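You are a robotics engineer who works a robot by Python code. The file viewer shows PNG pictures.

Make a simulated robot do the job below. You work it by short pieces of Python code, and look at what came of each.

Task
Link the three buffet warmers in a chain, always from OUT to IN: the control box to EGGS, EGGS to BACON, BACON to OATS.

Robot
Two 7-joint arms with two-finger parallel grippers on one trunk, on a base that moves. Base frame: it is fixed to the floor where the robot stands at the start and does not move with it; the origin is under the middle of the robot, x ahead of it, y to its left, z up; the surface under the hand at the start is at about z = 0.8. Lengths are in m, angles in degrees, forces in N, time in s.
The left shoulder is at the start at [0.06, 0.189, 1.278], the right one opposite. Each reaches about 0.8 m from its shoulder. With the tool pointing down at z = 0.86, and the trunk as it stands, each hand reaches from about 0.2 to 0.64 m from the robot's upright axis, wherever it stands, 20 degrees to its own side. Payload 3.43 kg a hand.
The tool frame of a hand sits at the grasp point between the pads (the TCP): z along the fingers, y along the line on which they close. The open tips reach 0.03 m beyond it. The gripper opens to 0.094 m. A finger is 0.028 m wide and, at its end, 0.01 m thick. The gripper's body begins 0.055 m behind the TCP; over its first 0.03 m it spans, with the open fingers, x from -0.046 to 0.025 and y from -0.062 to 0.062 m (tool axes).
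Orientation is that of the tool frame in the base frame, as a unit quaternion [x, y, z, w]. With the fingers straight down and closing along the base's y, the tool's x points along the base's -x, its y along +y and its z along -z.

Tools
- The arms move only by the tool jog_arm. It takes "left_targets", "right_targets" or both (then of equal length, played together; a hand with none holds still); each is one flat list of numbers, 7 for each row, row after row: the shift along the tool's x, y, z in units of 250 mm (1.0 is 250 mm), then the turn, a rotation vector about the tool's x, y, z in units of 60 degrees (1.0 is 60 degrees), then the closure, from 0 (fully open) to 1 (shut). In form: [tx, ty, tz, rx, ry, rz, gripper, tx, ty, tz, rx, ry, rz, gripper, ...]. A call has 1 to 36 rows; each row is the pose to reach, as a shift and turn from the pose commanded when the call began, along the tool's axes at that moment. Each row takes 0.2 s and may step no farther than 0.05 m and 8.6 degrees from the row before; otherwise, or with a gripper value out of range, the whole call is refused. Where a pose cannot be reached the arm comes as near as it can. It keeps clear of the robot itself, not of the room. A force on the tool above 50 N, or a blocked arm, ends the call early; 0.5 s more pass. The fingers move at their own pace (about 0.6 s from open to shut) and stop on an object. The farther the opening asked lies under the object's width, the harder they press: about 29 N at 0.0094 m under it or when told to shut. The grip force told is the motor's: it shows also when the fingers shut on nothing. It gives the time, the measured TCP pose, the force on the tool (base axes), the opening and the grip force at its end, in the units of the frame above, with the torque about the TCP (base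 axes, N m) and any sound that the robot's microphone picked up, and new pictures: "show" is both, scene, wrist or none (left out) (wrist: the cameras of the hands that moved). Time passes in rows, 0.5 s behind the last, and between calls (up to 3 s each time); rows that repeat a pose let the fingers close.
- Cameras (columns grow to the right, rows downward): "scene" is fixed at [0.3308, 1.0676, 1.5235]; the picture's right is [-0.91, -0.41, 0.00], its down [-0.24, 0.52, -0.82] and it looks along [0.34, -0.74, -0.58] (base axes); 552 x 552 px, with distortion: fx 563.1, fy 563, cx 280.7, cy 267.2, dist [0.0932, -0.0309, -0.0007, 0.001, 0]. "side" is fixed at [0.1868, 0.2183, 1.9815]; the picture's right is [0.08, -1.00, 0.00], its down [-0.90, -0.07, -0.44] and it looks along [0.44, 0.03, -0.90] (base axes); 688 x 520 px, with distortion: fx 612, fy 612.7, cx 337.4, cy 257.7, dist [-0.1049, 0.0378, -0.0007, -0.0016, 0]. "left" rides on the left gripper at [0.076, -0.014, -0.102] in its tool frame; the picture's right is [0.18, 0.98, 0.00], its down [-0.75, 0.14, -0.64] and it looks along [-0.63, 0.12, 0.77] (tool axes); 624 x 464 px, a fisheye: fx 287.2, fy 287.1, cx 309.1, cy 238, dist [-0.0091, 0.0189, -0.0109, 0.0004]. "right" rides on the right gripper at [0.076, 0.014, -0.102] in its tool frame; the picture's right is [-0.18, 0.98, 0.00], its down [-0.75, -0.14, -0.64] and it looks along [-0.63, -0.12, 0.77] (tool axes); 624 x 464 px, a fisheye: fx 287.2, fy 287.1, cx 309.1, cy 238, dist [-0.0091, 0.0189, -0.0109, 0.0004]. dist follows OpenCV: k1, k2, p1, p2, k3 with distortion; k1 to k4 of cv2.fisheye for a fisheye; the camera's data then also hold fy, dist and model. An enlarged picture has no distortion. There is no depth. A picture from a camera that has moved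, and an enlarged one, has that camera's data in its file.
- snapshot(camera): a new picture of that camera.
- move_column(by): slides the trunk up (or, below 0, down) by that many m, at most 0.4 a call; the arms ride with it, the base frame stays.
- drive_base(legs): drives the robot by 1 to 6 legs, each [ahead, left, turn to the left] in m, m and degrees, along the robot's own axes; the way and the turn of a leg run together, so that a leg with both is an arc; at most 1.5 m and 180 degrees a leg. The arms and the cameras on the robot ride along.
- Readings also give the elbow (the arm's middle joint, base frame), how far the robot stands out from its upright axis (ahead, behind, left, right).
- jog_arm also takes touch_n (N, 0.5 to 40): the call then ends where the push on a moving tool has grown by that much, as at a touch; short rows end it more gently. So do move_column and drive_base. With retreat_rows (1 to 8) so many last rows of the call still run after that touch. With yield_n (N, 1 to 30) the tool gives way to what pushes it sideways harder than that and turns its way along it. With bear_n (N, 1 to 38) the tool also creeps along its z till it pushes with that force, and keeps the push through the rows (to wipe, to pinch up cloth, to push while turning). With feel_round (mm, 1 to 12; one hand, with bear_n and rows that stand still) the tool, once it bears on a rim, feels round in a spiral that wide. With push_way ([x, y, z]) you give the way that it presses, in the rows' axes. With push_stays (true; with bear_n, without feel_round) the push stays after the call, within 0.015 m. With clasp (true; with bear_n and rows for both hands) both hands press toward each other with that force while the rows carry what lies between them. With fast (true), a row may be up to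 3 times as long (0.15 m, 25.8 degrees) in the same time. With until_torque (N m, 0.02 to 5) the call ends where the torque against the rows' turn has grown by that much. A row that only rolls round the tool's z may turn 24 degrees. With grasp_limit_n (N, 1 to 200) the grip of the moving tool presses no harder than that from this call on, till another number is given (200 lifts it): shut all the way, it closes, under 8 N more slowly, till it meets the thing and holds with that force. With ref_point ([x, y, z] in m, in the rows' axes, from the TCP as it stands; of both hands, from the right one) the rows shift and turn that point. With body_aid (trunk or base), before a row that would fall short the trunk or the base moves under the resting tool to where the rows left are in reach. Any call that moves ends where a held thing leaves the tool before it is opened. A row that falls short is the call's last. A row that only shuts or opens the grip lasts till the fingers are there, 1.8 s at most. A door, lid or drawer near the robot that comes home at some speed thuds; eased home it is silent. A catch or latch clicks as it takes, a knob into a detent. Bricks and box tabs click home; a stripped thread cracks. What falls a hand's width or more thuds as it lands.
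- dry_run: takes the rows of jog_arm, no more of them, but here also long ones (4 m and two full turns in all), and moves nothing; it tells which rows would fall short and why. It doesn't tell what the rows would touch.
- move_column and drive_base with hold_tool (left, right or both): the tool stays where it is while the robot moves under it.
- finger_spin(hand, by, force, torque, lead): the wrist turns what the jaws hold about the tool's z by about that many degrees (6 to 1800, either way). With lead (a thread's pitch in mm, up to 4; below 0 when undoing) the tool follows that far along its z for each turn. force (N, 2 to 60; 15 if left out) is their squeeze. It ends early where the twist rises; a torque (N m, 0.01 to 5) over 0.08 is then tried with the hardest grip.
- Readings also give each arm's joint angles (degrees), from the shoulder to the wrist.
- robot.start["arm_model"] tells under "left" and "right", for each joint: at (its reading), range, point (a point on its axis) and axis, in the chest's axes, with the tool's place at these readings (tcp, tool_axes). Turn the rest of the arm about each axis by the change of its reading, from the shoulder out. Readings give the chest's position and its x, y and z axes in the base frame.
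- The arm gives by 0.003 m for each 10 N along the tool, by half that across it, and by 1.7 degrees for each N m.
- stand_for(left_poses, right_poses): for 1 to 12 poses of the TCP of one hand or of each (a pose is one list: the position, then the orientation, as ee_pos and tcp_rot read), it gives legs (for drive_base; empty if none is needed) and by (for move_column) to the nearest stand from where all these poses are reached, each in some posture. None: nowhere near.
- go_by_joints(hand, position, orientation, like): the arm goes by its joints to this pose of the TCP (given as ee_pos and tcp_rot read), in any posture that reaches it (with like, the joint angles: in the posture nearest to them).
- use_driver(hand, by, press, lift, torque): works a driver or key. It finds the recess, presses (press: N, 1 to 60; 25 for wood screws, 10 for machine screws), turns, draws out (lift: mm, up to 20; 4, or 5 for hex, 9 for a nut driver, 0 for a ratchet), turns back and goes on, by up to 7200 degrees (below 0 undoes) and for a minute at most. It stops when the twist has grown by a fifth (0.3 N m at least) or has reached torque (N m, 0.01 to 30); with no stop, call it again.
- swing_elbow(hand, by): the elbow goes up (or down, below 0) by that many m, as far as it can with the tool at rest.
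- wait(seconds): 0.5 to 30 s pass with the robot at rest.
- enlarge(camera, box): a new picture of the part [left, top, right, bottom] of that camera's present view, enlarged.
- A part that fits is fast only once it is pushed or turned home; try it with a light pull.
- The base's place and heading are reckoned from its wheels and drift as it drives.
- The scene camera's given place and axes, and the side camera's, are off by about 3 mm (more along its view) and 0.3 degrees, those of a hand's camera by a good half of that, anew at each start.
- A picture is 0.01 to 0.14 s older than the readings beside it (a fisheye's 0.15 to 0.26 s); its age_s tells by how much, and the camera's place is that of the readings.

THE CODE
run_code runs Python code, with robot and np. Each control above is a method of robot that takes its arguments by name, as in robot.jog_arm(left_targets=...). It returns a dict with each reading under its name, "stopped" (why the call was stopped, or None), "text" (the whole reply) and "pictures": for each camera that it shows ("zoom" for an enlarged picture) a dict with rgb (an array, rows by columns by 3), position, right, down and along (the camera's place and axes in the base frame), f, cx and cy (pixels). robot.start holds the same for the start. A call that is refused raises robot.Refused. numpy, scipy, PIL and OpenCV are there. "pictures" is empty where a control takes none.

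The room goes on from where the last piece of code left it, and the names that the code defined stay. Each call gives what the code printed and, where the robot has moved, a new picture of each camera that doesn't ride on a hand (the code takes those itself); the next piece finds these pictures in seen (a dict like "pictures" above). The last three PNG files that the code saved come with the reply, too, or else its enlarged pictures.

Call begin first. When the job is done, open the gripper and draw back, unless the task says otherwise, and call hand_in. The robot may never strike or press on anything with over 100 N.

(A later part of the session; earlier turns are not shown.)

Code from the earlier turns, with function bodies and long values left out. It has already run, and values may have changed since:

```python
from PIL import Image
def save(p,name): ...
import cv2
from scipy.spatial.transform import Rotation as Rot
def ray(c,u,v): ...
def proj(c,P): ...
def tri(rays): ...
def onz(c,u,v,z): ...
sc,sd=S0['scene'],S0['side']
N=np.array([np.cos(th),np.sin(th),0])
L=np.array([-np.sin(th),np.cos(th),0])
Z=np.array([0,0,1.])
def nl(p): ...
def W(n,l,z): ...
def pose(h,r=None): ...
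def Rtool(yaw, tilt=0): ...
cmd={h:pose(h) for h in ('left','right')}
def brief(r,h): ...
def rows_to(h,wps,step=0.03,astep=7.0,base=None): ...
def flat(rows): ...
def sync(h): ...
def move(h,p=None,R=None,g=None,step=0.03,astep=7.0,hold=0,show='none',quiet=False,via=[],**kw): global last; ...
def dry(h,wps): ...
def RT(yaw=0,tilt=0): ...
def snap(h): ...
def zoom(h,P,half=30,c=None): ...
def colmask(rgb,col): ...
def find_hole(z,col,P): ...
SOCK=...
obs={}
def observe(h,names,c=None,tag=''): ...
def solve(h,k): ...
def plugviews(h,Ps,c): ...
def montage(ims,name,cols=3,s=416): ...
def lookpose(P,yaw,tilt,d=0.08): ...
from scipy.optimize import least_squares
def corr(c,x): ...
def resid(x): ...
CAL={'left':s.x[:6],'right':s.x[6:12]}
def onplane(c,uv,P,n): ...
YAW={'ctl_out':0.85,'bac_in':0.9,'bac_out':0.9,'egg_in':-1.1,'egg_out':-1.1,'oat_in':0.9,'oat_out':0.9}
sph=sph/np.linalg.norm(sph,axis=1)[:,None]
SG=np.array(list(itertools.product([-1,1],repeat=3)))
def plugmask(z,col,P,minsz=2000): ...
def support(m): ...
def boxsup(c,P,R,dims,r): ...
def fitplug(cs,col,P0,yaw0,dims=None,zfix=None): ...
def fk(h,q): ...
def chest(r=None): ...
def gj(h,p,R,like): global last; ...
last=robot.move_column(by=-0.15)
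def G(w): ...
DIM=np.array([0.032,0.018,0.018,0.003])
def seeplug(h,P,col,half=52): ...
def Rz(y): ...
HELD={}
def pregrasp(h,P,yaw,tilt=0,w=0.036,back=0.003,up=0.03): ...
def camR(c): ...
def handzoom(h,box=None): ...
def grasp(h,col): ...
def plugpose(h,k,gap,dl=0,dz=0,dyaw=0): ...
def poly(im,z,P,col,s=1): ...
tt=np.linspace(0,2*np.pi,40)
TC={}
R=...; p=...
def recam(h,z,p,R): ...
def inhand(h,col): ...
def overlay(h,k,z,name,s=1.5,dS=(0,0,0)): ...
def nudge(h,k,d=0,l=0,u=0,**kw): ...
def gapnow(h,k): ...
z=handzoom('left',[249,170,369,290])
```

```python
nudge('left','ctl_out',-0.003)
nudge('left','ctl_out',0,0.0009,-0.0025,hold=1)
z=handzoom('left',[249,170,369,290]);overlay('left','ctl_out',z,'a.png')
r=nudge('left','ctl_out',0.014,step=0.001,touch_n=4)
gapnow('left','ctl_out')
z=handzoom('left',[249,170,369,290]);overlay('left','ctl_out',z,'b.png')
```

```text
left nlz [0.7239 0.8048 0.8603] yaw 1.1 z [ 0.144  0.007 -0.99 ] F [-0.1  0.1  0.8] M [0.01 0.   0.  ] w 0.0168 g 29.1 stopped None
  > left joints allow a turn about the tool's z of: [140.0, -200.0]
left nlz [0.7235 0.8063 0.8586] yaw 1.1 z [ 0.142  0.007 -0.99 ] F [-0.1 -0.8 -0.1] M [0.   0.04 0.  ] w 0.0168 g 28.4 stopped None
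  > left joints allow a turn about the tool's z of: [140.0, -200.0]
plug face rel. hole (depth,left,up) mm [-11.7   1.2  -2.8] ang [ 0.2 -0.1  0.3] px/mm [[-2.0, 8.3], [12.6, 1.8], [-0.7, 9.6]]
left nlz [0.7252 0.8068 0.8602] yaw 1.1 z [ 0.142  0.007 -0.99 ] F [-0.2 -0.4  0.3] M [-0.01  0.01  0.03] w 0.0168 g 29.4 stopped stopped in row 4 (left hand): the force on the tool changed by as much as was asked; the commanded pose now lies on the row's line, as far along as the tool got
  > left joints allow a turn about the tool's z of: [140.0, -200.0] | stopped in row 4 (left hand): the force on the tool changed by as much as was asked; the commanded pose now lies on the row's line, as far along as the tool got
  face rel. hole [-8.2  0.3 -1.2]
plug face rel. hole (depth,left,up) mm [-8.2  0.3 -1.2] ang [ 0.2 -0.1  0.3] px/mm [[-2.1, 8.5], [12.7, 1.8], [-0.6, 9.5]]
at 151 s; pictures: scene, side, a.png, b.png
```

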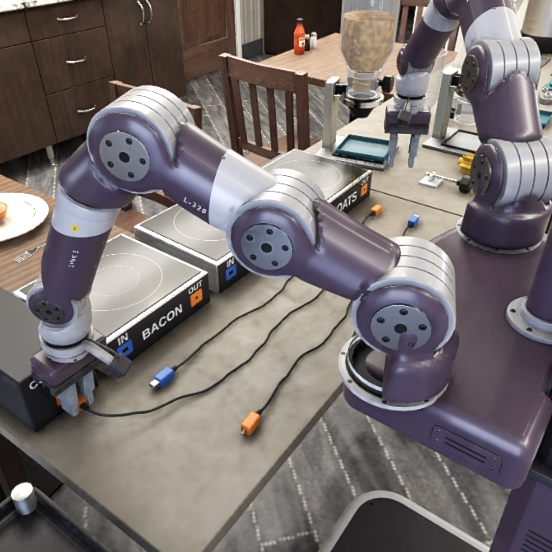

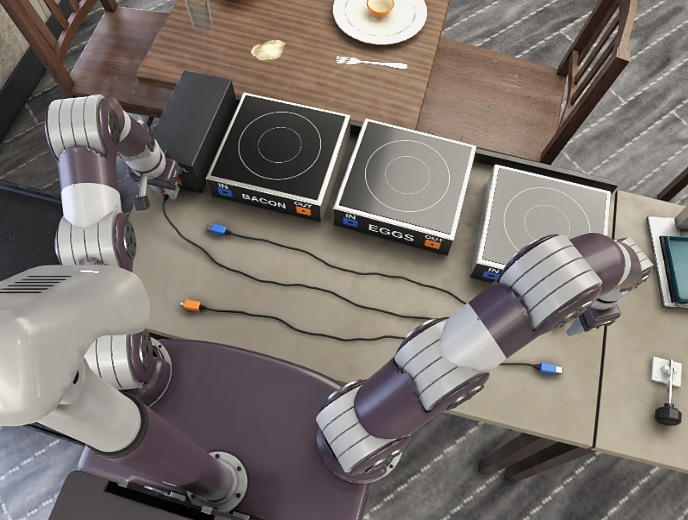

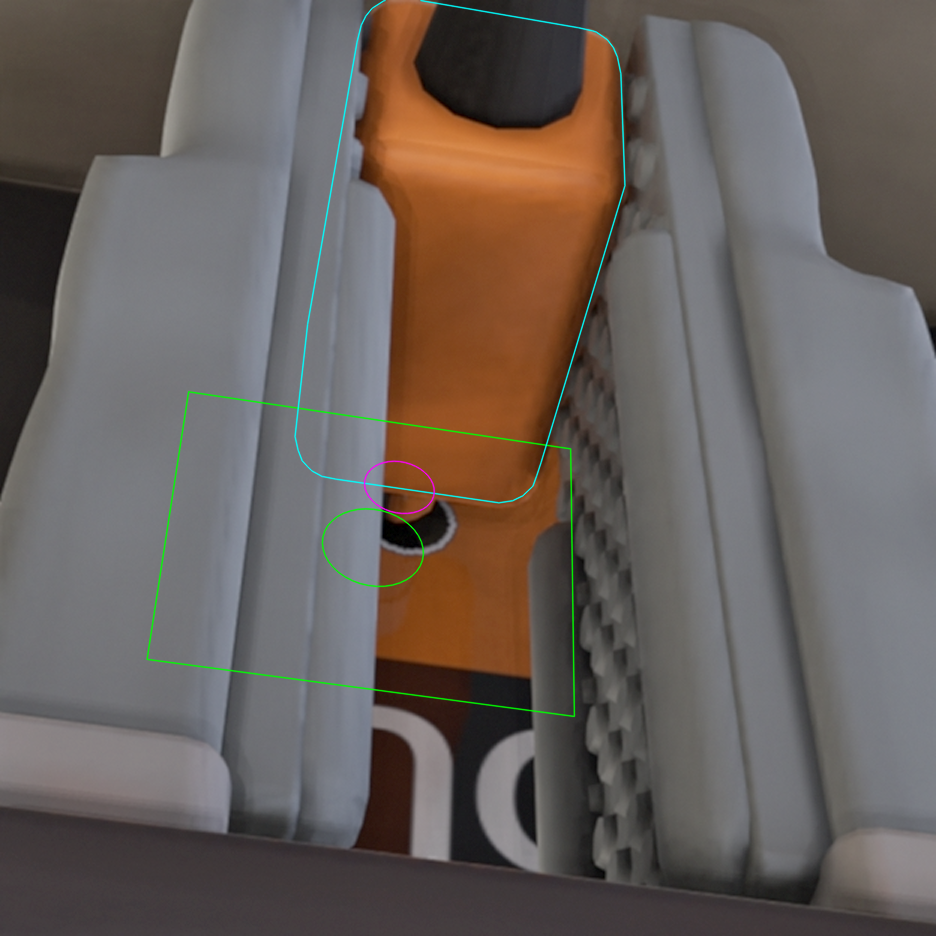

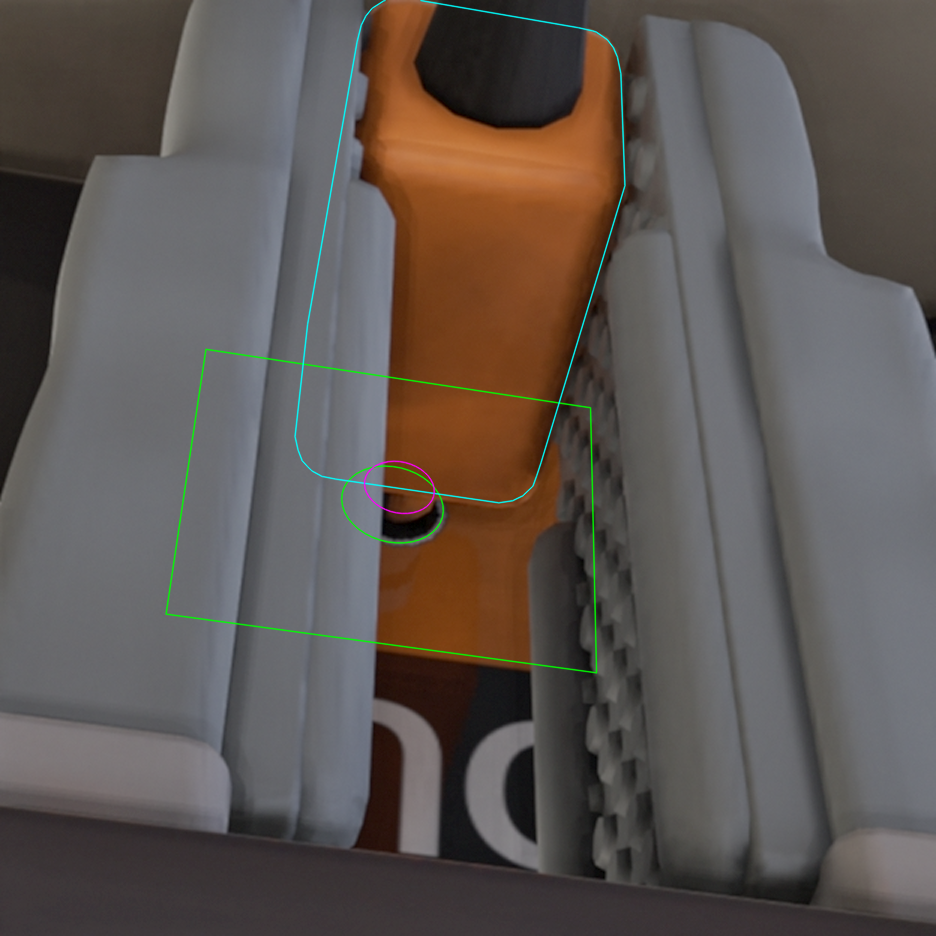

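```python
def fmean(h):
    global last
    r=robot.wait(seconds=0.6);last=r
    print('  mean F',nl(np.array(r[h+'_wrist_force'])).round(1),'M',nl(np.array(r[h+'_moment'])).round(3),nl(pose(h)[0]))
    return r
r=nudge('left','ctl_out',0.003,step=0.0006,touch_n=8)
r=fmean('left');print(r['text'])
gapnow('left','ctl_out')
z=handzoom('left',[249,170,369,290]);overlay('left','ctl_out',z,'b.png')
```

```text
left nlz [0.7282 0.8064 0.8592] yaw 1.1 z [ 0.14   0.005 -0.99 ] F [-2.5  0.3  0.3] M [0.03 0.06 0.  ] w 0.0168 g 29.1 stopped None
  > left joints allow a turn about the tool's z of: [140.0, -200.0]
  mean F [-3.9 -0.3  1.8] M [ 0.038  0.068 -0.02 ] [0.7283 0.8063 0.8592]
t: 152.6
left_ee_pos: [0.8688, 0.6525, 0.8592]
left_tcp_rot: [0.087, 0.994, -0.004, 0.069]
left_wrist_force: [-3.9, 0.5, 1.8]
left_mean force: [-3.0, 0.99, 0.82]
left_moment: [0.05, 0.06, -0.02]
left_width: 0.0168
left_grip_force: 28.3
left_joint angles: [21.9, 63.1, -14.2, 104.2, 8.3, 19.6, -29.4]
left_elbow: [0.6919, 0.625, 1.2894]
right_ee_pos: [0.5982, -0.1667, 0.9797]
right_tcp_rot: [0.58, 0.814, 0.001, -0.001]
right_wrist_force: [0.7, -0.1, -0.2]
right_mean force: [0.13, -0.12, -0.24]
right_moment: [0.01, 0.01, -0.03]
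right_width: 0.0337
right_grip_force: 0.0
right_joint angles: [45.0, 41.9, -3.6, 98.5, 0.1, 43.3, 15.8]
right_elbow: [0.4772, 0.0036, 1.3571]
trunk travel left (down, up): [-0.711, 0.279]
robot x, y, heading: [0.3197, 0.3915, -10.1]
stands out: [0.533, 0.259, 0.402, 0.556]
chest position: [0.3195, 0.3914, 1.1386]
chest axes: [[0.9846, -0.1749, -0.0013], [0.1749, 0.9846, 0.0004], [0.0012, -0.0006, 1.0]]
  face rel. hole [-5.2 -0.3 -2.3]
plug face rel. hole (depth,left,up) mm [-5.3  0.3 -1.3] ang [0.2 0.1 0.2] px/mm [[-2.1, 8.8], [12.9, 1.9], [-0.6, 9.5]]
at 153 s; pictures: scene, side, b.png
```

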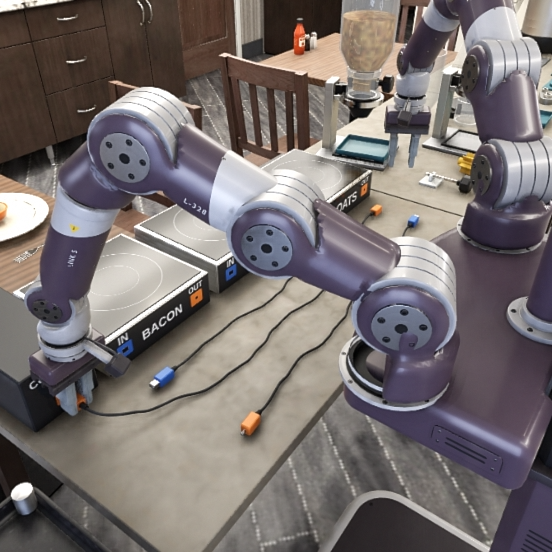

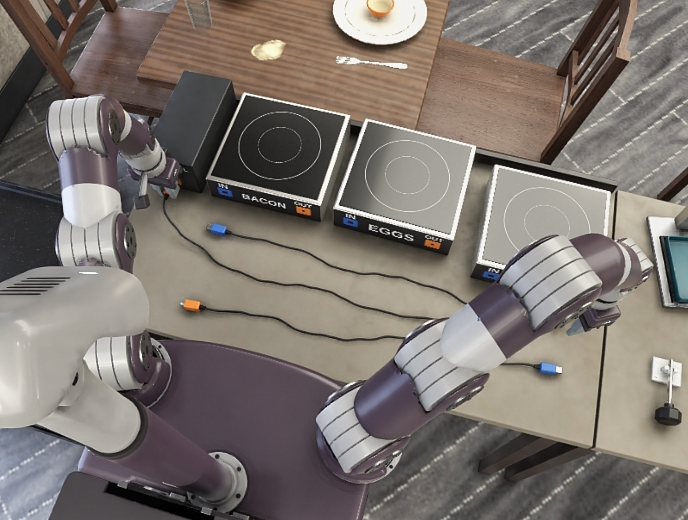

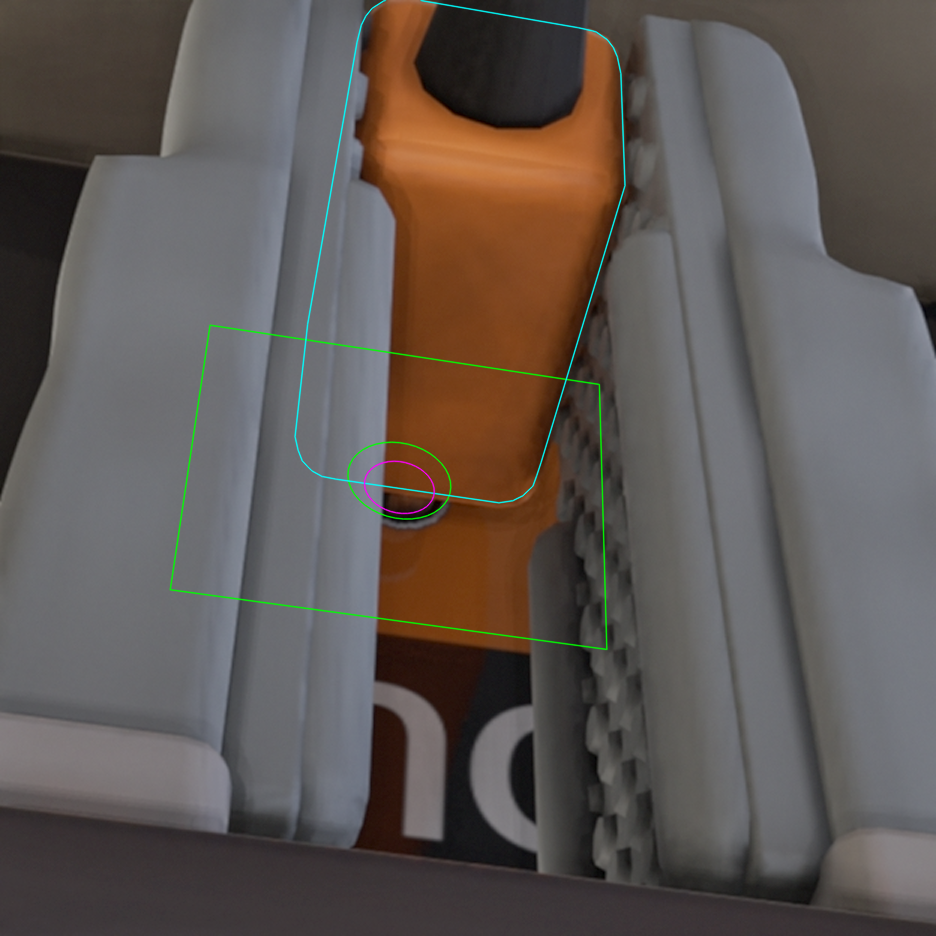

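```python
def fmean(h):
    global last
    r=robot.wait(seconds=0.6);last=r
    F=nl(np.array(r[h+'_mean force']))
    print('  mean F',F.round(1),'M',nl(np.array(r[h+'_moment'])).round(3),nl(pose(h)[0]))
    return F
for i in range(4):
    r=nudge('left','ctl_out',0.002,step=0.0005,touch_n=12,quiet=True)
    F=fmean('left');gapnow('left','ctl_out')
    if r['stopped'] or F[0]<-11: break
z=handzoom('left',[249,170,369,290]);overlay('left','ctl_out',z,'b.png')
```

```text
> left joints allow a turn about the tool's z of: [140.0, -200.0]
  mean F [-6.6  1.4  1.2] M [0.008 0.114 0.08 ] [0.7279 0.8077 0.8588]
  face rel. hole [-5.7  1.2 -2.8]
  > left joints allow a turn about the tool's z of: [140.0, -200.0]
  mean F [-8.2  3.   1.2] M [0.085 0.139 0.1  ] [0.7297 0.8064 0.8582]
  face rel. hole [-3.8 -0.1 -3.4]
  > left joints allow a turn about the tool's z of: [140.0, -200.0]
  mean F [-10.4   2.1   3.6] M [0.058 0.174 0.09 ] [0.7297 0.8077 0.8589]
  face rel. hole [-3.9  1.2 -2.7]
  > left joints allow a turn about the tool's z of: [140.0, -200.0]
  mean F [-12.    1.1   3.9] M [0.001 0.153 0.04 ] [0.7301 0.8077 0.859 ]
  face rel. hole [-3.6  1.2 -2.7]
plug face rel. hole (depth,left,up) mm [-3.6  1.2 -2.7] ang [0.2 0.4 0.4] px/mm [[-2.1, 9.0], [13.0, 1.9], [-0.6, 9.5]]
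at 159 s; pictures: scene, side, b.png
```

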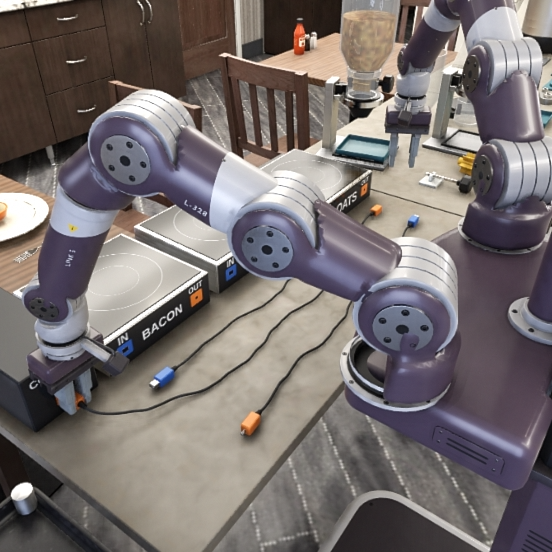

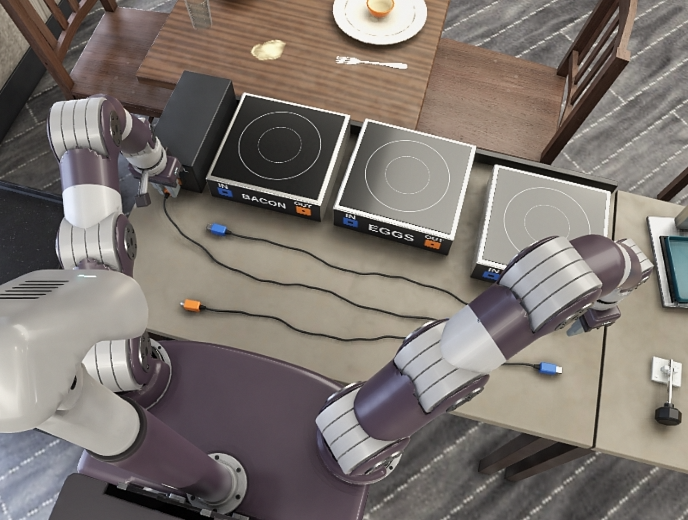

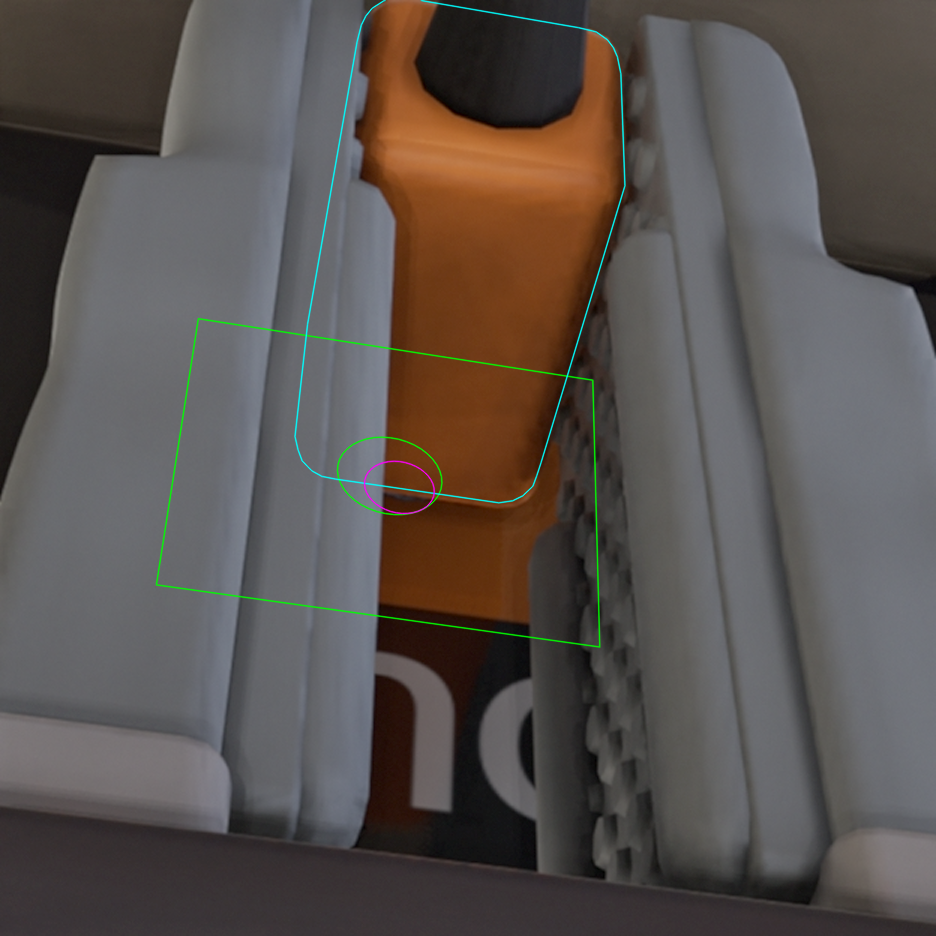

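```python
BOXROI={'ctl':(175,64,240,100),'bac':(300,100,356,135),'egg':(355,112,410,140),'oat':(485,155,520,185)}
def boxcheck():
    a=cv2.cvtColor(sd['rgb'],cv2.COLOR_RGB2GRAY).astype(np.float32);b=cv2.cvtColor(snap('side')['rgb'],cv2.COLOR_RGB2GRAY).astype(np.float32)
    out={}
    for k,(x0,y0,x1,y1) in BOXROI.items():
        T=cv2.resize(a[y0:y1,x0:x1],None,fx=4,fy=4,interpolation=cv2.INTER_CUBIC);I=cv2.resize(b[y0-8:y1+8,x0-8:x1+8],None,fx=4,fy=4,interpolation=cv2.INTER_CUBIC)
        _,s_,_,loc=cv2.minMaxLoc(cv2.matchTemplate(I,T,cv2.TM_CCOEFF_NORMED));out[k]=(loc[0]/4-8,loc[1]/4-8,round(s_,2))
    print('  box shift px',out)
boxcheck()
nudge('left','ctl_out',0,0.0005,0.002,quiet=True);fmean('left')
for i in range(3):
    r=nudge('left','ctl_out',0.002,step=0.0005,touch_n=12,quiet=True)
    F=fmean('left');gapnow('left','ctl_out')
    if r['stopped'] or F[0]<-17: break
boxcheck()
z=handzoom('left',[249,170,369,290]);overlay('left','ctl_out',z,'b.png')
```

```text
box shift px {'ctl': (0.0, 0.0, 1.0), 'bac': (0.0, 0.0, 1.0), 'egg': (0.0, 0.0, 1.0), 'oat': (0.0, 0.0, 1.0)}
  > left joints allow a turn about the tool's z of: [140.0, -200.0]
  mean F [-11.6   0.9   0.2] M [-0.044  0.226  0.03 ] [0.7308 0.8073 0.8594]
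  > left joints allow a turn about the tool's z of: [140.0, -200.0] | heard: snap
  mean F [-10.    0.4  -0.9] M [-0.006  0.294  0.01 ] [0.7335 0.8074 0.8598]
  face rel. hole [-0.2  0.7 -1.9]
  > left joints allow a turn about the tool's z of: [140.0, -200.0]
  mean F [-11.6   1.3  -0.5] M [0.009 0.216 0.04 ] [0.7354 0.8072 0.8595]
  face rel. hole [ 1.6  0.4 -2.3]
  > left joints allow a turn about the tool's z of: [140.0, -200.0]
  mean F [-17.8   3.5   0.6] M [0.1   0.274 0.06 ] [0.7356 0.8071 0.8596]
  face rel. hole [ 1.7  0.5 -2.3]
  box shift px {'ctl': (0.0, 0.0, 1.0), 'bac': (0.0, 0.0, 1.0), 'egg': (0.0, 0.0, 1.0), 'oat': (0.0, 0.0, 1.0)}
plug face rel. hole (depth,left,up) mm [ 2.2  1.8 -0.9] ang [0.1 0.9 0.5] px/mm [[-2.2, 9.5], [13.3, 2.1], [-0.6, 9.3]]
at 165 s; pictures: scene, side, b.png
```

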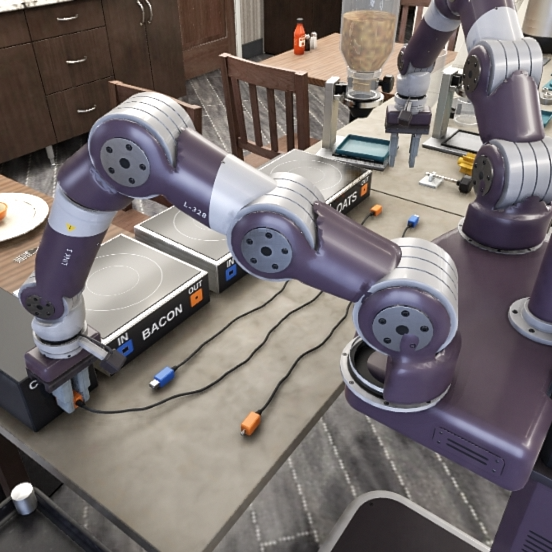

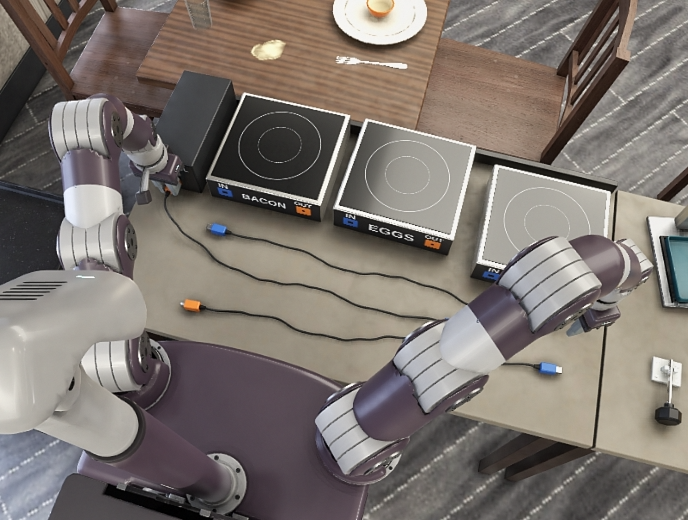

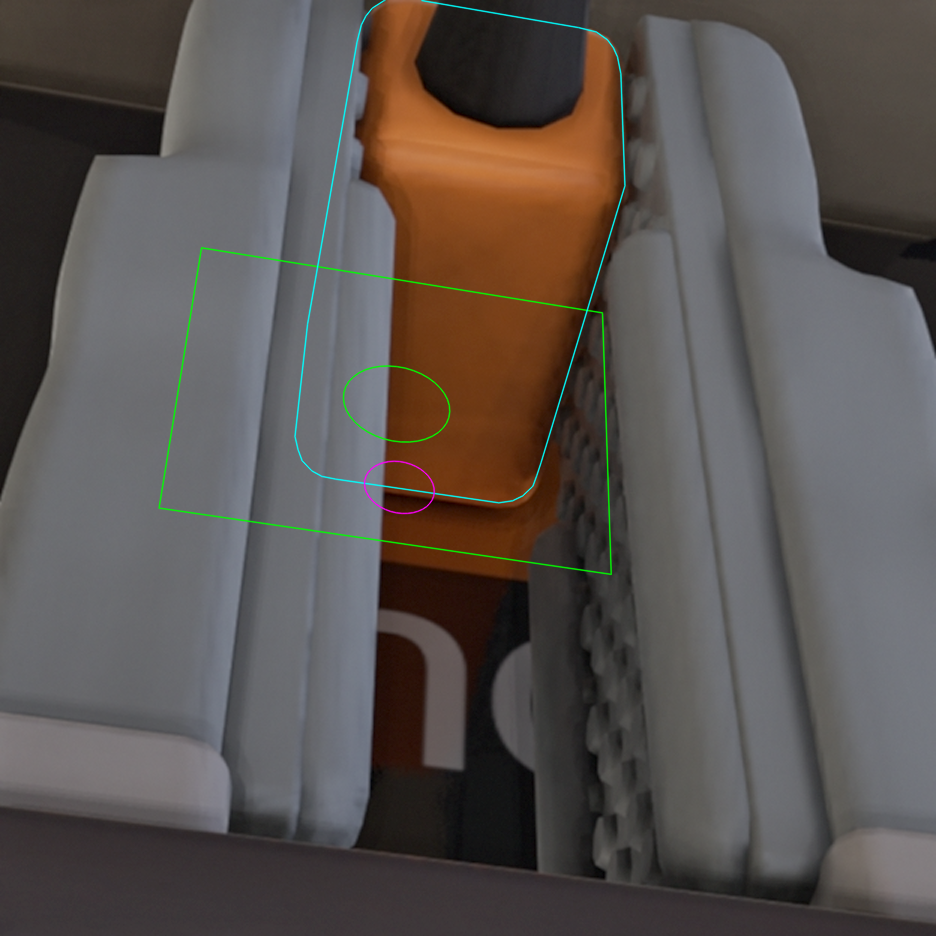

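```python
def quietmove(h,k,d=0,l=0,u=0,**kw):
    import io,contextlib
    with contextlib.redirect_stdout(io.StringIO()):
        r=nudge(h,k,d,l,u,quiet=True,**kw)
    hs=[x for x in r['text'].split('\n') if 'heard' in x or 'stopped' in x or 'reach' in x]
    if hs: print('  >',hs)
    return r
def relax(h,k,target=0.0,n=10):
    F=fmean(h)
    for i in range(n):
        e=target-F[0]
        if abs(e)<1.0 or (target>0 and e<0.5): break
        quietmove(h,k,-np.clip(e*0.00035,-0.002,0.003),np.clip(F[1]*0.0002,-.001,.001),np.clip(F[2]*0.0002,-.001,.001),step=0.001)
        F=fmean(h)
    return F
relax('left','ctl_out',0)
gapnow('left','ctl_out')
relax('left','ctl_out',3.0,4)
gapnow('left','ctl_out')
z=handzoom('left',[249,170,369,290]);overlay('left','ctl_out',z,'b.png')
```

```text
mean F [-17.5   3.8   0.7] M [0.092 0.262 0.08 ] [0.7356 0.8071 0.8596]
  mean F [-9.1 -0.2 -1. ] M [ 0.001  0.153 -0.01 ] [0.7355 0.8073 0.8595]
  mean F [-4.   0.1 -1.8] M [0.02  0.157 0.02 ] [0.7355 0.8073 0.8594]
  mean F [-1.  -1.2 -3.7] M [-0.044  0.124 -0.03 ] [0.7354 0.8072 0.8593]
  face rel. hole [ 1.9  0.4 -2.2]
  mean F [-1.1 -1.6 -3.8] M [-0.042  0.165 -0.01 ] [0.7354 0.8073 0.8593]
  mean F [ 2.3 -2.6 -1.4] M [-0.061 -0.002 -0.08 ] [0.7353 0.8073 0.8592]
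  face rel. hole [ 1.8  0.6 -2.3]
plug face rel. hole (depth,left,up) mm [ 0.5  0.1 -2.9] ang [ 0.  -0.1  0.1] px/mm [[-2.2, 9.2], [13.3, 2.0], [-0.6, 9.6]]
at 172 s; pictures: scene, side, b.png
```

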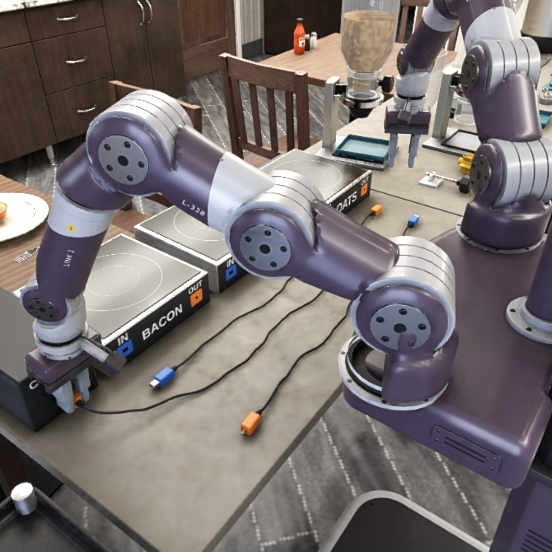

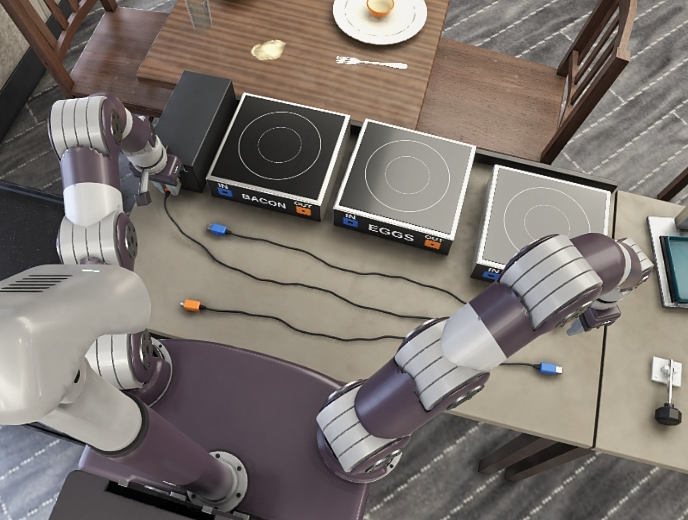

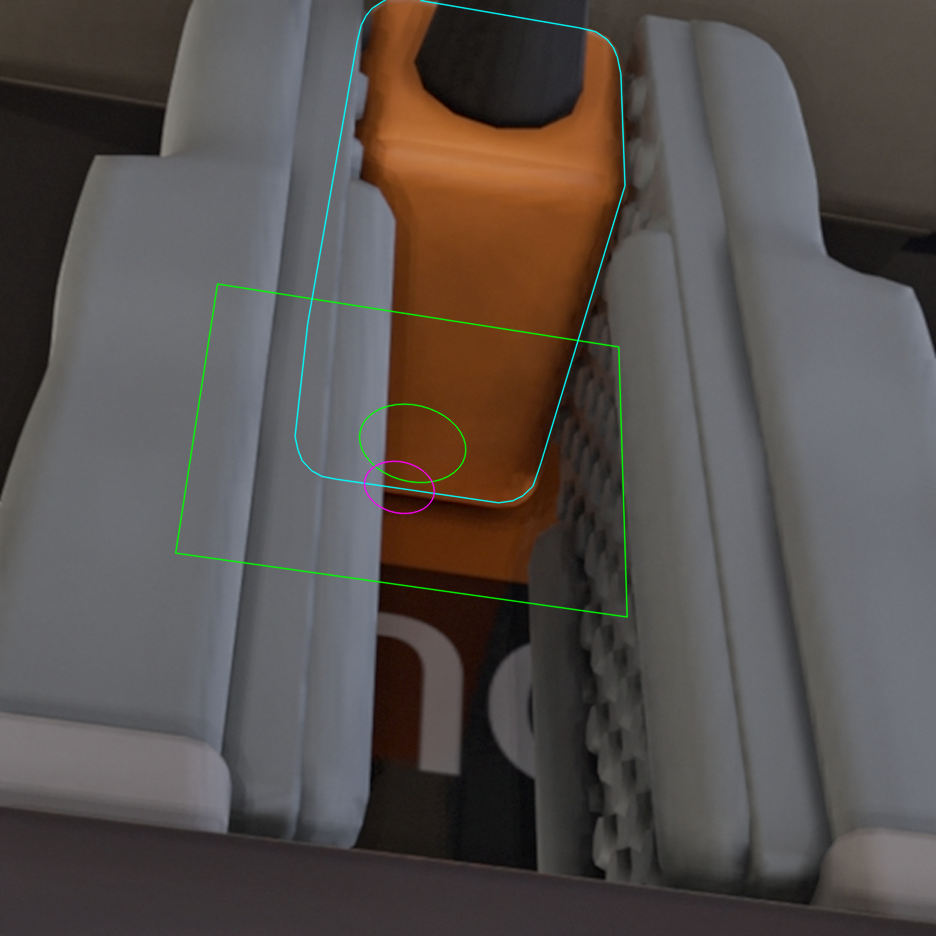

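```python
def release(h,k):
    quietmove(h,k,0.0012);fmean(h)
    move(h,g=G(0.042),hold=3,quiet=True)
    move(h,cmd[h][0]+Z*0.025-N*0.008,step=0.008,quiet=True,touch_n=5)
    move(h,cmd[h][0]+Z*0.05-N*0.01,step=0.02,quiet=True,hold=1)
def inspect(h,k,name='a.png',side=0):
    S=SOCK[k]
    move(h,S+N*0.035+Z*0.16+L*side,RT(0),g=G(0.07),hold=2,quiet=True)
    c=snap(h);z=zoom(h,S-N*0.012,52,c);save(z,name);return z
release('left','ctl_out')
inspect('left','ctl_out')
move('left',W(0.62,0.85,1.0),RT(0),quiet=True)
move('right',W(0.58,0.10,0.95),RT(-90),g=G(0.07),hold=2)
save(snap('right'),'b.png')
```

```text
mean F [-0.5 -2.3 -0.8] M [-0.074  0.016 -0.03 ] [0.7353 0.8073 0.8592]
  > left joints allow a turn about the tool's z of: [140.0, -200.0]
  > left joints allow a turn about the tool's z of: [140.0, -200.0]
  > left joints allow a turn about the tool's z of: [140.0, -200.0]
  > left hand out of reach, approached as far as the arm can: row 4 (row 4: joint 6 at its end (1 is at the shoulder); short by 0.012 m and 1.0 degrees) | left joints allow a turn about the tool's z of: [150.0, -190.0]
  > left joints allow a turn about the tool's z of: [140.0, -200.0]
right nlz [0.5787 0.0988 0.9512] yaw -90.0 z [-0.002  0.004 -1.   ] F [-0.6  0.3 -0.4] M [ 0.   -0.02  0.02] w 0.0699 g 0.0 stopped None
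  > right joints allow a turn about the tool's z of: [110.0, -230.0]
at 182 s; pictures: scene, side, a.png, b.png
```

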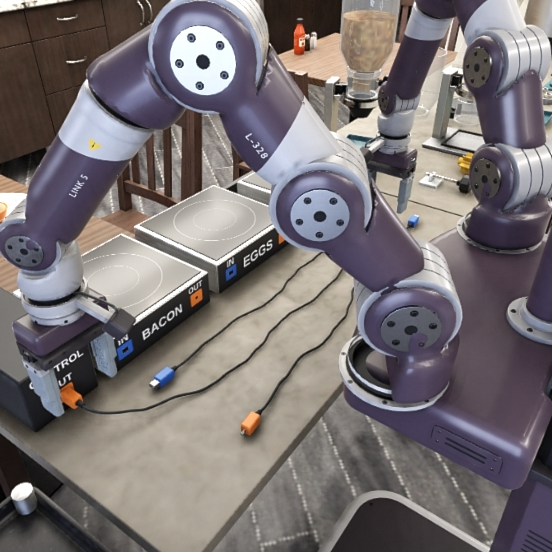

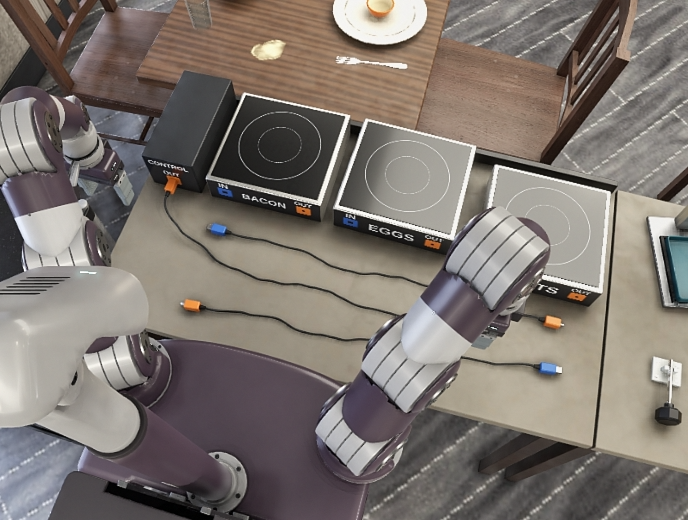

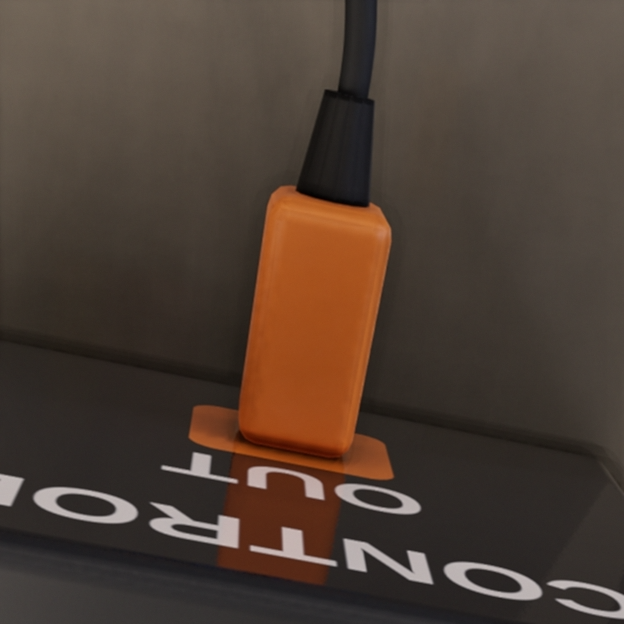

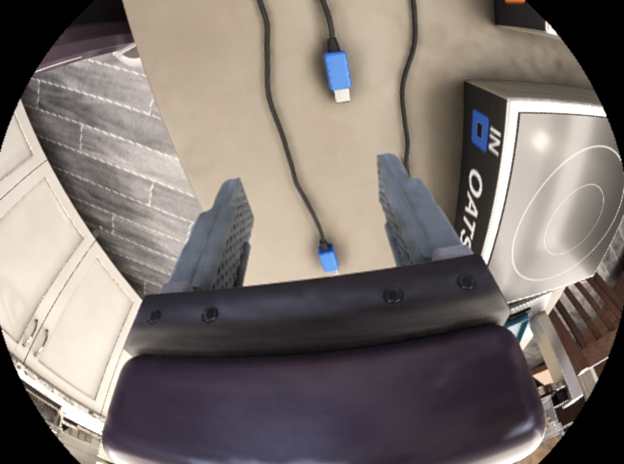

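```python
def fitz(c,col,P0,yaw0,z=0.809):
    m=plugmask(c,col,P0);s_=support(m)
    def f(x):
        R=Rz(x[2]*100)
        return boxsup(c,np.r_[x[:2],z],R,DIM[:3]*(1+x[3]*10),DIM[3])-s_
    s=least_squares(f,np.r_[P0[:2],yaw0/100,0],loss='soft_l1',f_scale=1.5,x_scale=0.001)
    P=np.r_[s.x[:2],z]
    print('plug',nl(P),'yaw %.1f scale %.3f res %.2f'%(s.x[2]*100,1+s.x[3]*10,np.median(np.abs(s.fun))))
    return P,s.x[2]*100
c=snap('right');P=onz(c,338,70,0.81);print(nl(P))
move('right',P+Z*0.10+L*0.0,RT(-90),g=G(0.05),hold=2,quiet=True)
z=seeplug('right',P,'b',60);save(z,'a.png')
P,y=fitz(z,'b',P,-90)
pregrasp('right',P,y,0)
z=seeplug('right',P,'b',60);save(z,'b.png')
P2,y2=fitz(z,'b',P,y)
```

```text
[0.6107 0.1446 0.81  ]
  > right joints allow a turn about the tool's z of: [100.0, -240.0]
plug [0.6119 0.146  0.809 ] yaw -89.0 scale 0.991 res 0.25
right nlz [0.6096 0.1496 0.8628] yaw -89.1 z [-0.007  0.001 -1.   ] F [1.4 0.1 0.2] M [ 0.   -0.02  0.01] w 0.0358 g 0.1 stopped None
  > right joints allow a turn about the tool's z of: [100.0, -240.0]
plug [0.6086 0.1461 0.809 ] yaw -89.2 scale 0.998 res 0.18
at 185 s; pictures: scene, side, a.png, b.png
```

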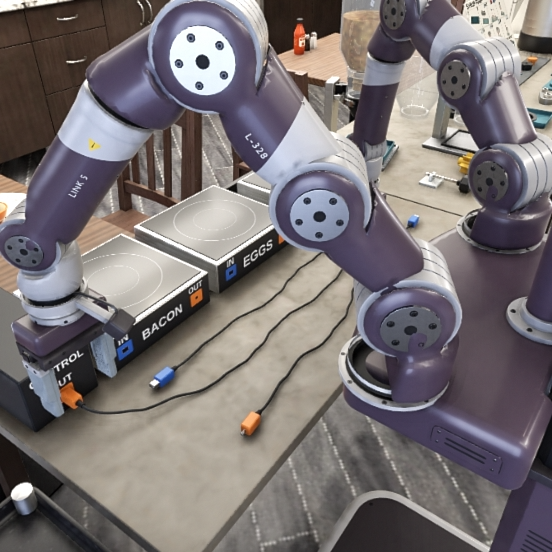

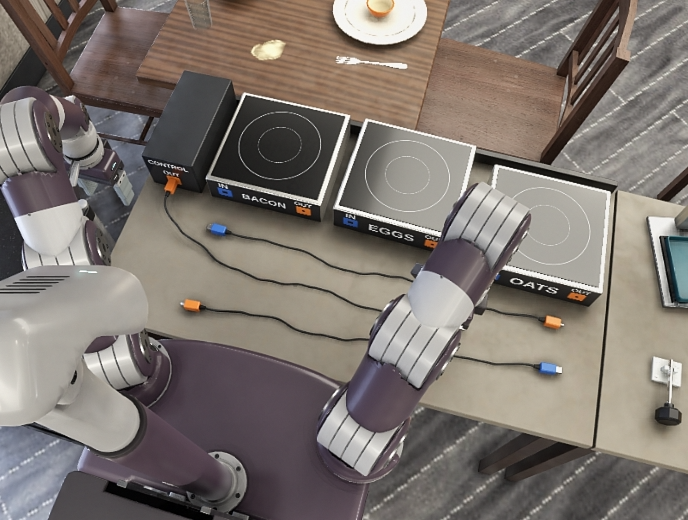

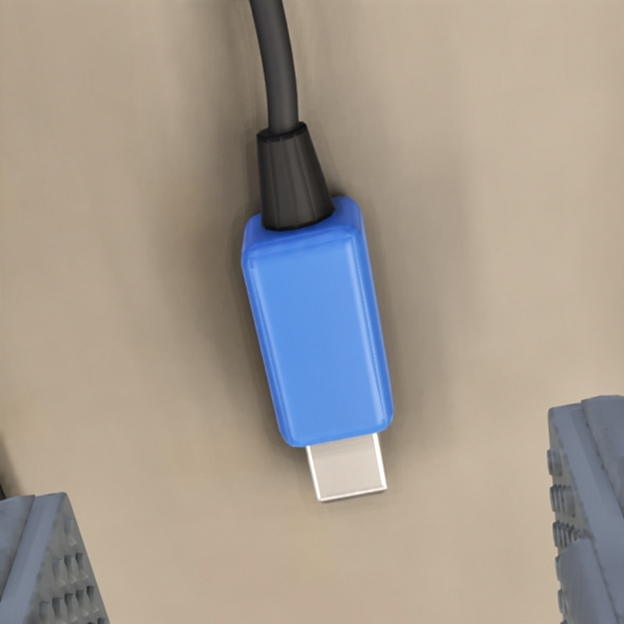

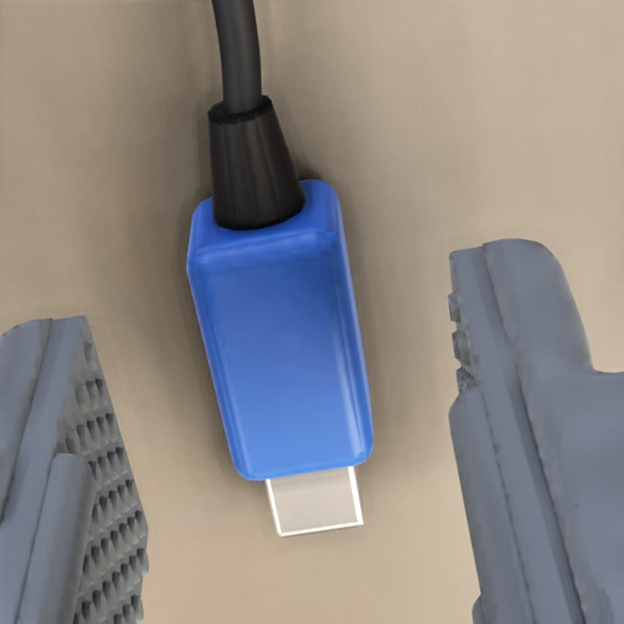

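```python
def grasp(h,col):
    H=HELD[h]
    r=move(h,H['tcp'],step=0.004,touch_n=3,hold=1)
    if r['stopped']: return False
    z0=handzoom(h);p,R=pose(h)
    p=0.5*(p+H['tcp'])
    z0=recam(h,z0,p,R)
    P,y=fitz(z0,col,H['P'],H['yaw'])
    Pt=R.inv().apply(P-p)
    move(h,g=1.0,hold=3)
    z1=handzoom(h)
    H['Rt']=pose(h)[1].inv()*Rz(H['yaw'])
    # the jaws square the plug up: keep only its pitch in the hand
    rv=(RT(0,0).inv()*Rz(0)*H['Rt'].inv()).as_rotvec();print('rot in hand',np.degrees(rv).round(2))
    H['Rt']=Rot.from_rotvec([0,-rv[1],0])*RT(0,0).inv()*Rz(0)
    move(h,H['tcp']+Z*0.03,step=0.01,hold=1)
    z2=handzoom(h)
    H['z']=[z0,z1,z2]
    Q=P+Rz(y).apply([-0.018,0,0.006])
    u,v=proj(z0,Q)[0].astype(int)
    g=[z['rgb'] for z in H['z']]
    v0=max(v-60,25);T=g[0][v0:v+45,u-70:u+70]
    m=cv2.matchTemplate(g[2][v0-25:v+70,u-110:u+110],T,cv2.TM_CCOEFF_NORMED);_,sc_,_,loc=cv2.minMaxLoc(m)
    du,dv=loc[0]-40,loc[1]-25
    Q2=onz(z0,u+du,v+dv,Q[2])-onz(z0,u,v,Q[2])
    H['Pt']=Pt+R.inv().apply(Q2)
    print('in hand',Pt,'shift px',du,dv,round(sc_,2),'->',H['Pt'])
    montage(g,'a.png',3,500)
    return True
pregrasp('right',(P+P2)/2,-89.1,0)
grasp('right','b')
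```

```text
right nlz [0.6095 0.1497 0.8618] yaw -89.1 z [-0.007  0.001 -1.   ] F [ 0.   0.  -0.7] M [-0.01  0.02 -0.01] w 0.0358 g 0.0 stopped None
  > right joints allow a turn about the tool's z of: [100.0, -240.0]
right nlz [0.6097 0.15   0.8323] yaw -89.1 z [-0.007  0.001 -1.   ] F [ 0.3 -0.5 -0.3] M [0.03 0.01 0.01] w 0.0358 g 0.2 stopped None
  > right joints allow a turn about the tool's z of: [110.0, -240.0]
plug [0.611  0.1486 0.809 ] yaw -89.2 scale 0.974 res 0.48
right nlz [0.6081 0.1495 0.8318] yaw -89.1 z [-0.001  0.006 -1.   ] F [-0.6 -0.3 -0.2] M [-0.04 -0.03 -0.02] w 0.017 g 29.1 stopped None
  > right joints allow a turn about the tool's z of: [110.0, -240.0]
rot in hand [0.03 0.32 0.04]
right nlz [0.608  0.1491 0.8615] yaw -89.1 z [-0.002  0.004 -1.   ] F [0.  0.4 0.1] M [-0.03  0.04 -0.02] w 0.017 g 29.0 stopped None
  > right joints allow a turn about the tool's z of: [100.0, -240.0]
in hand [-0.0009  0.0012  0.0229] shift px 2 24 0.92 -> [-0.0029  0.001   0.0229]
at 191 s; pictures: scene, side, a.png
```

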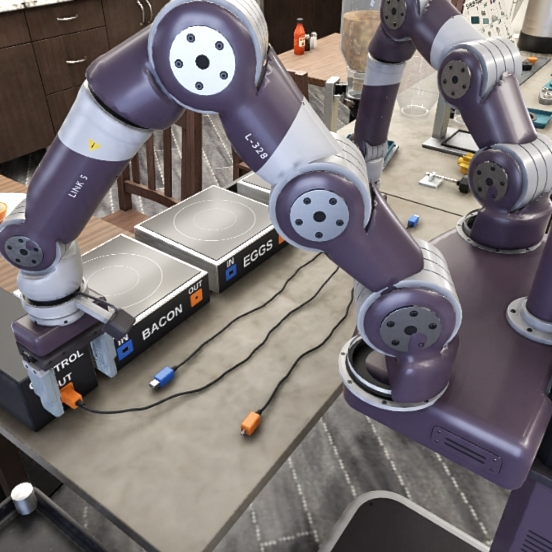

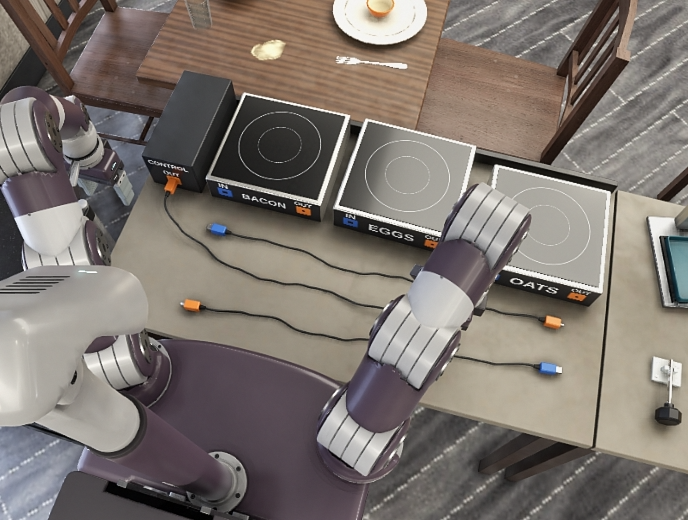

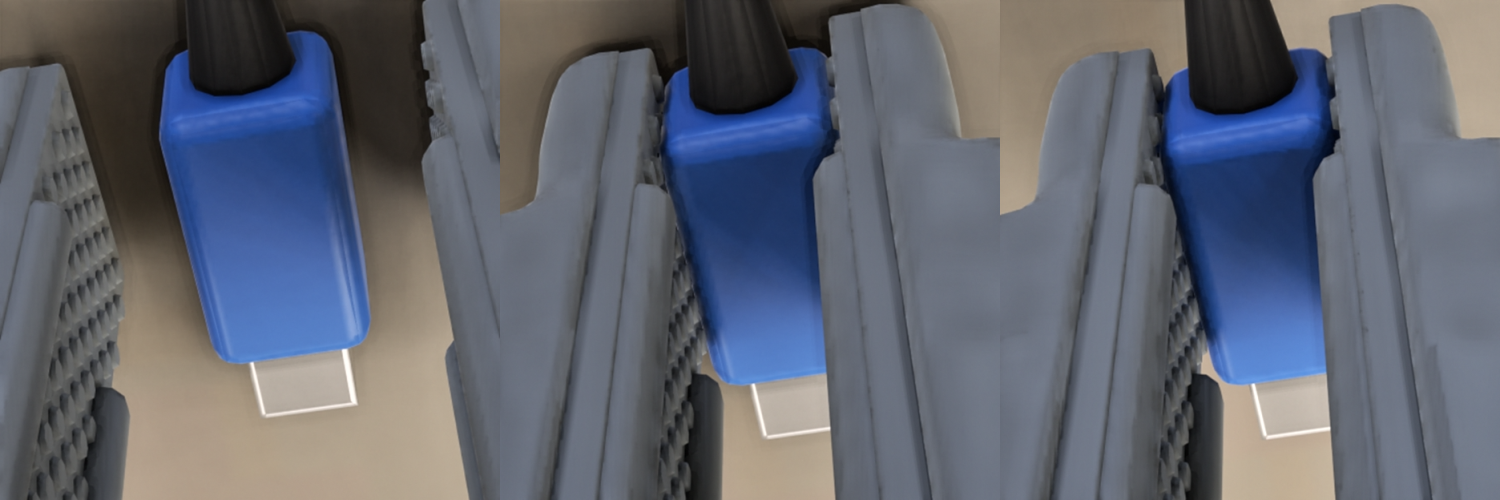

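```python
move('right',W(0.65,0.25,0.875),RT(-35),step=0.008,astep=3.5)
p,R=plugpose('right','egg_in',0.045)
move('right',p,R,step=0.008,astep=3.5,hold=2)
print(last['right_joint angles'])
save(snap('right'),'a.png')
z=handzoom('right',[249,170,369,290]);overlay('right','egg_in',z,'b.png')
```

```text
right nlz [0.6478 0.2508 0.8766] yaw -35.2 z [ 0.003  0.003 -1.   ] F [ 0.6 -0.4  0. ] M [-0.05  0.01 -0.02] w 0.017 g 28.9 stopped None
  > right joints allow a turn about the tool's z of: [140.0, -200.0]
right nlz [0.6998 0.4044 0.8577] yaw -1.0 z [-0.01  -0.001 -1.   ] F [-0.1  0.1 -0.5] M [0.01 0.01 0.02] w 0.017 g 29.1 stopped None
  > right joints allow a turn about the tool's z of: [150.0, -190.0]
[-19.1, 50.5, 7.9, 96.1, 0.4, 25.8, 20.7]
plug face rel. hole (depth,left,up) mm [-45.1  -0.   -0.1] ang [-0.1  0.2  0.1] px/mm [[1.6, 7.7], [11.6, -1.4], [0.6, 8.8]]
at 199 s; pictures: scene, side, a.png, b.png
```

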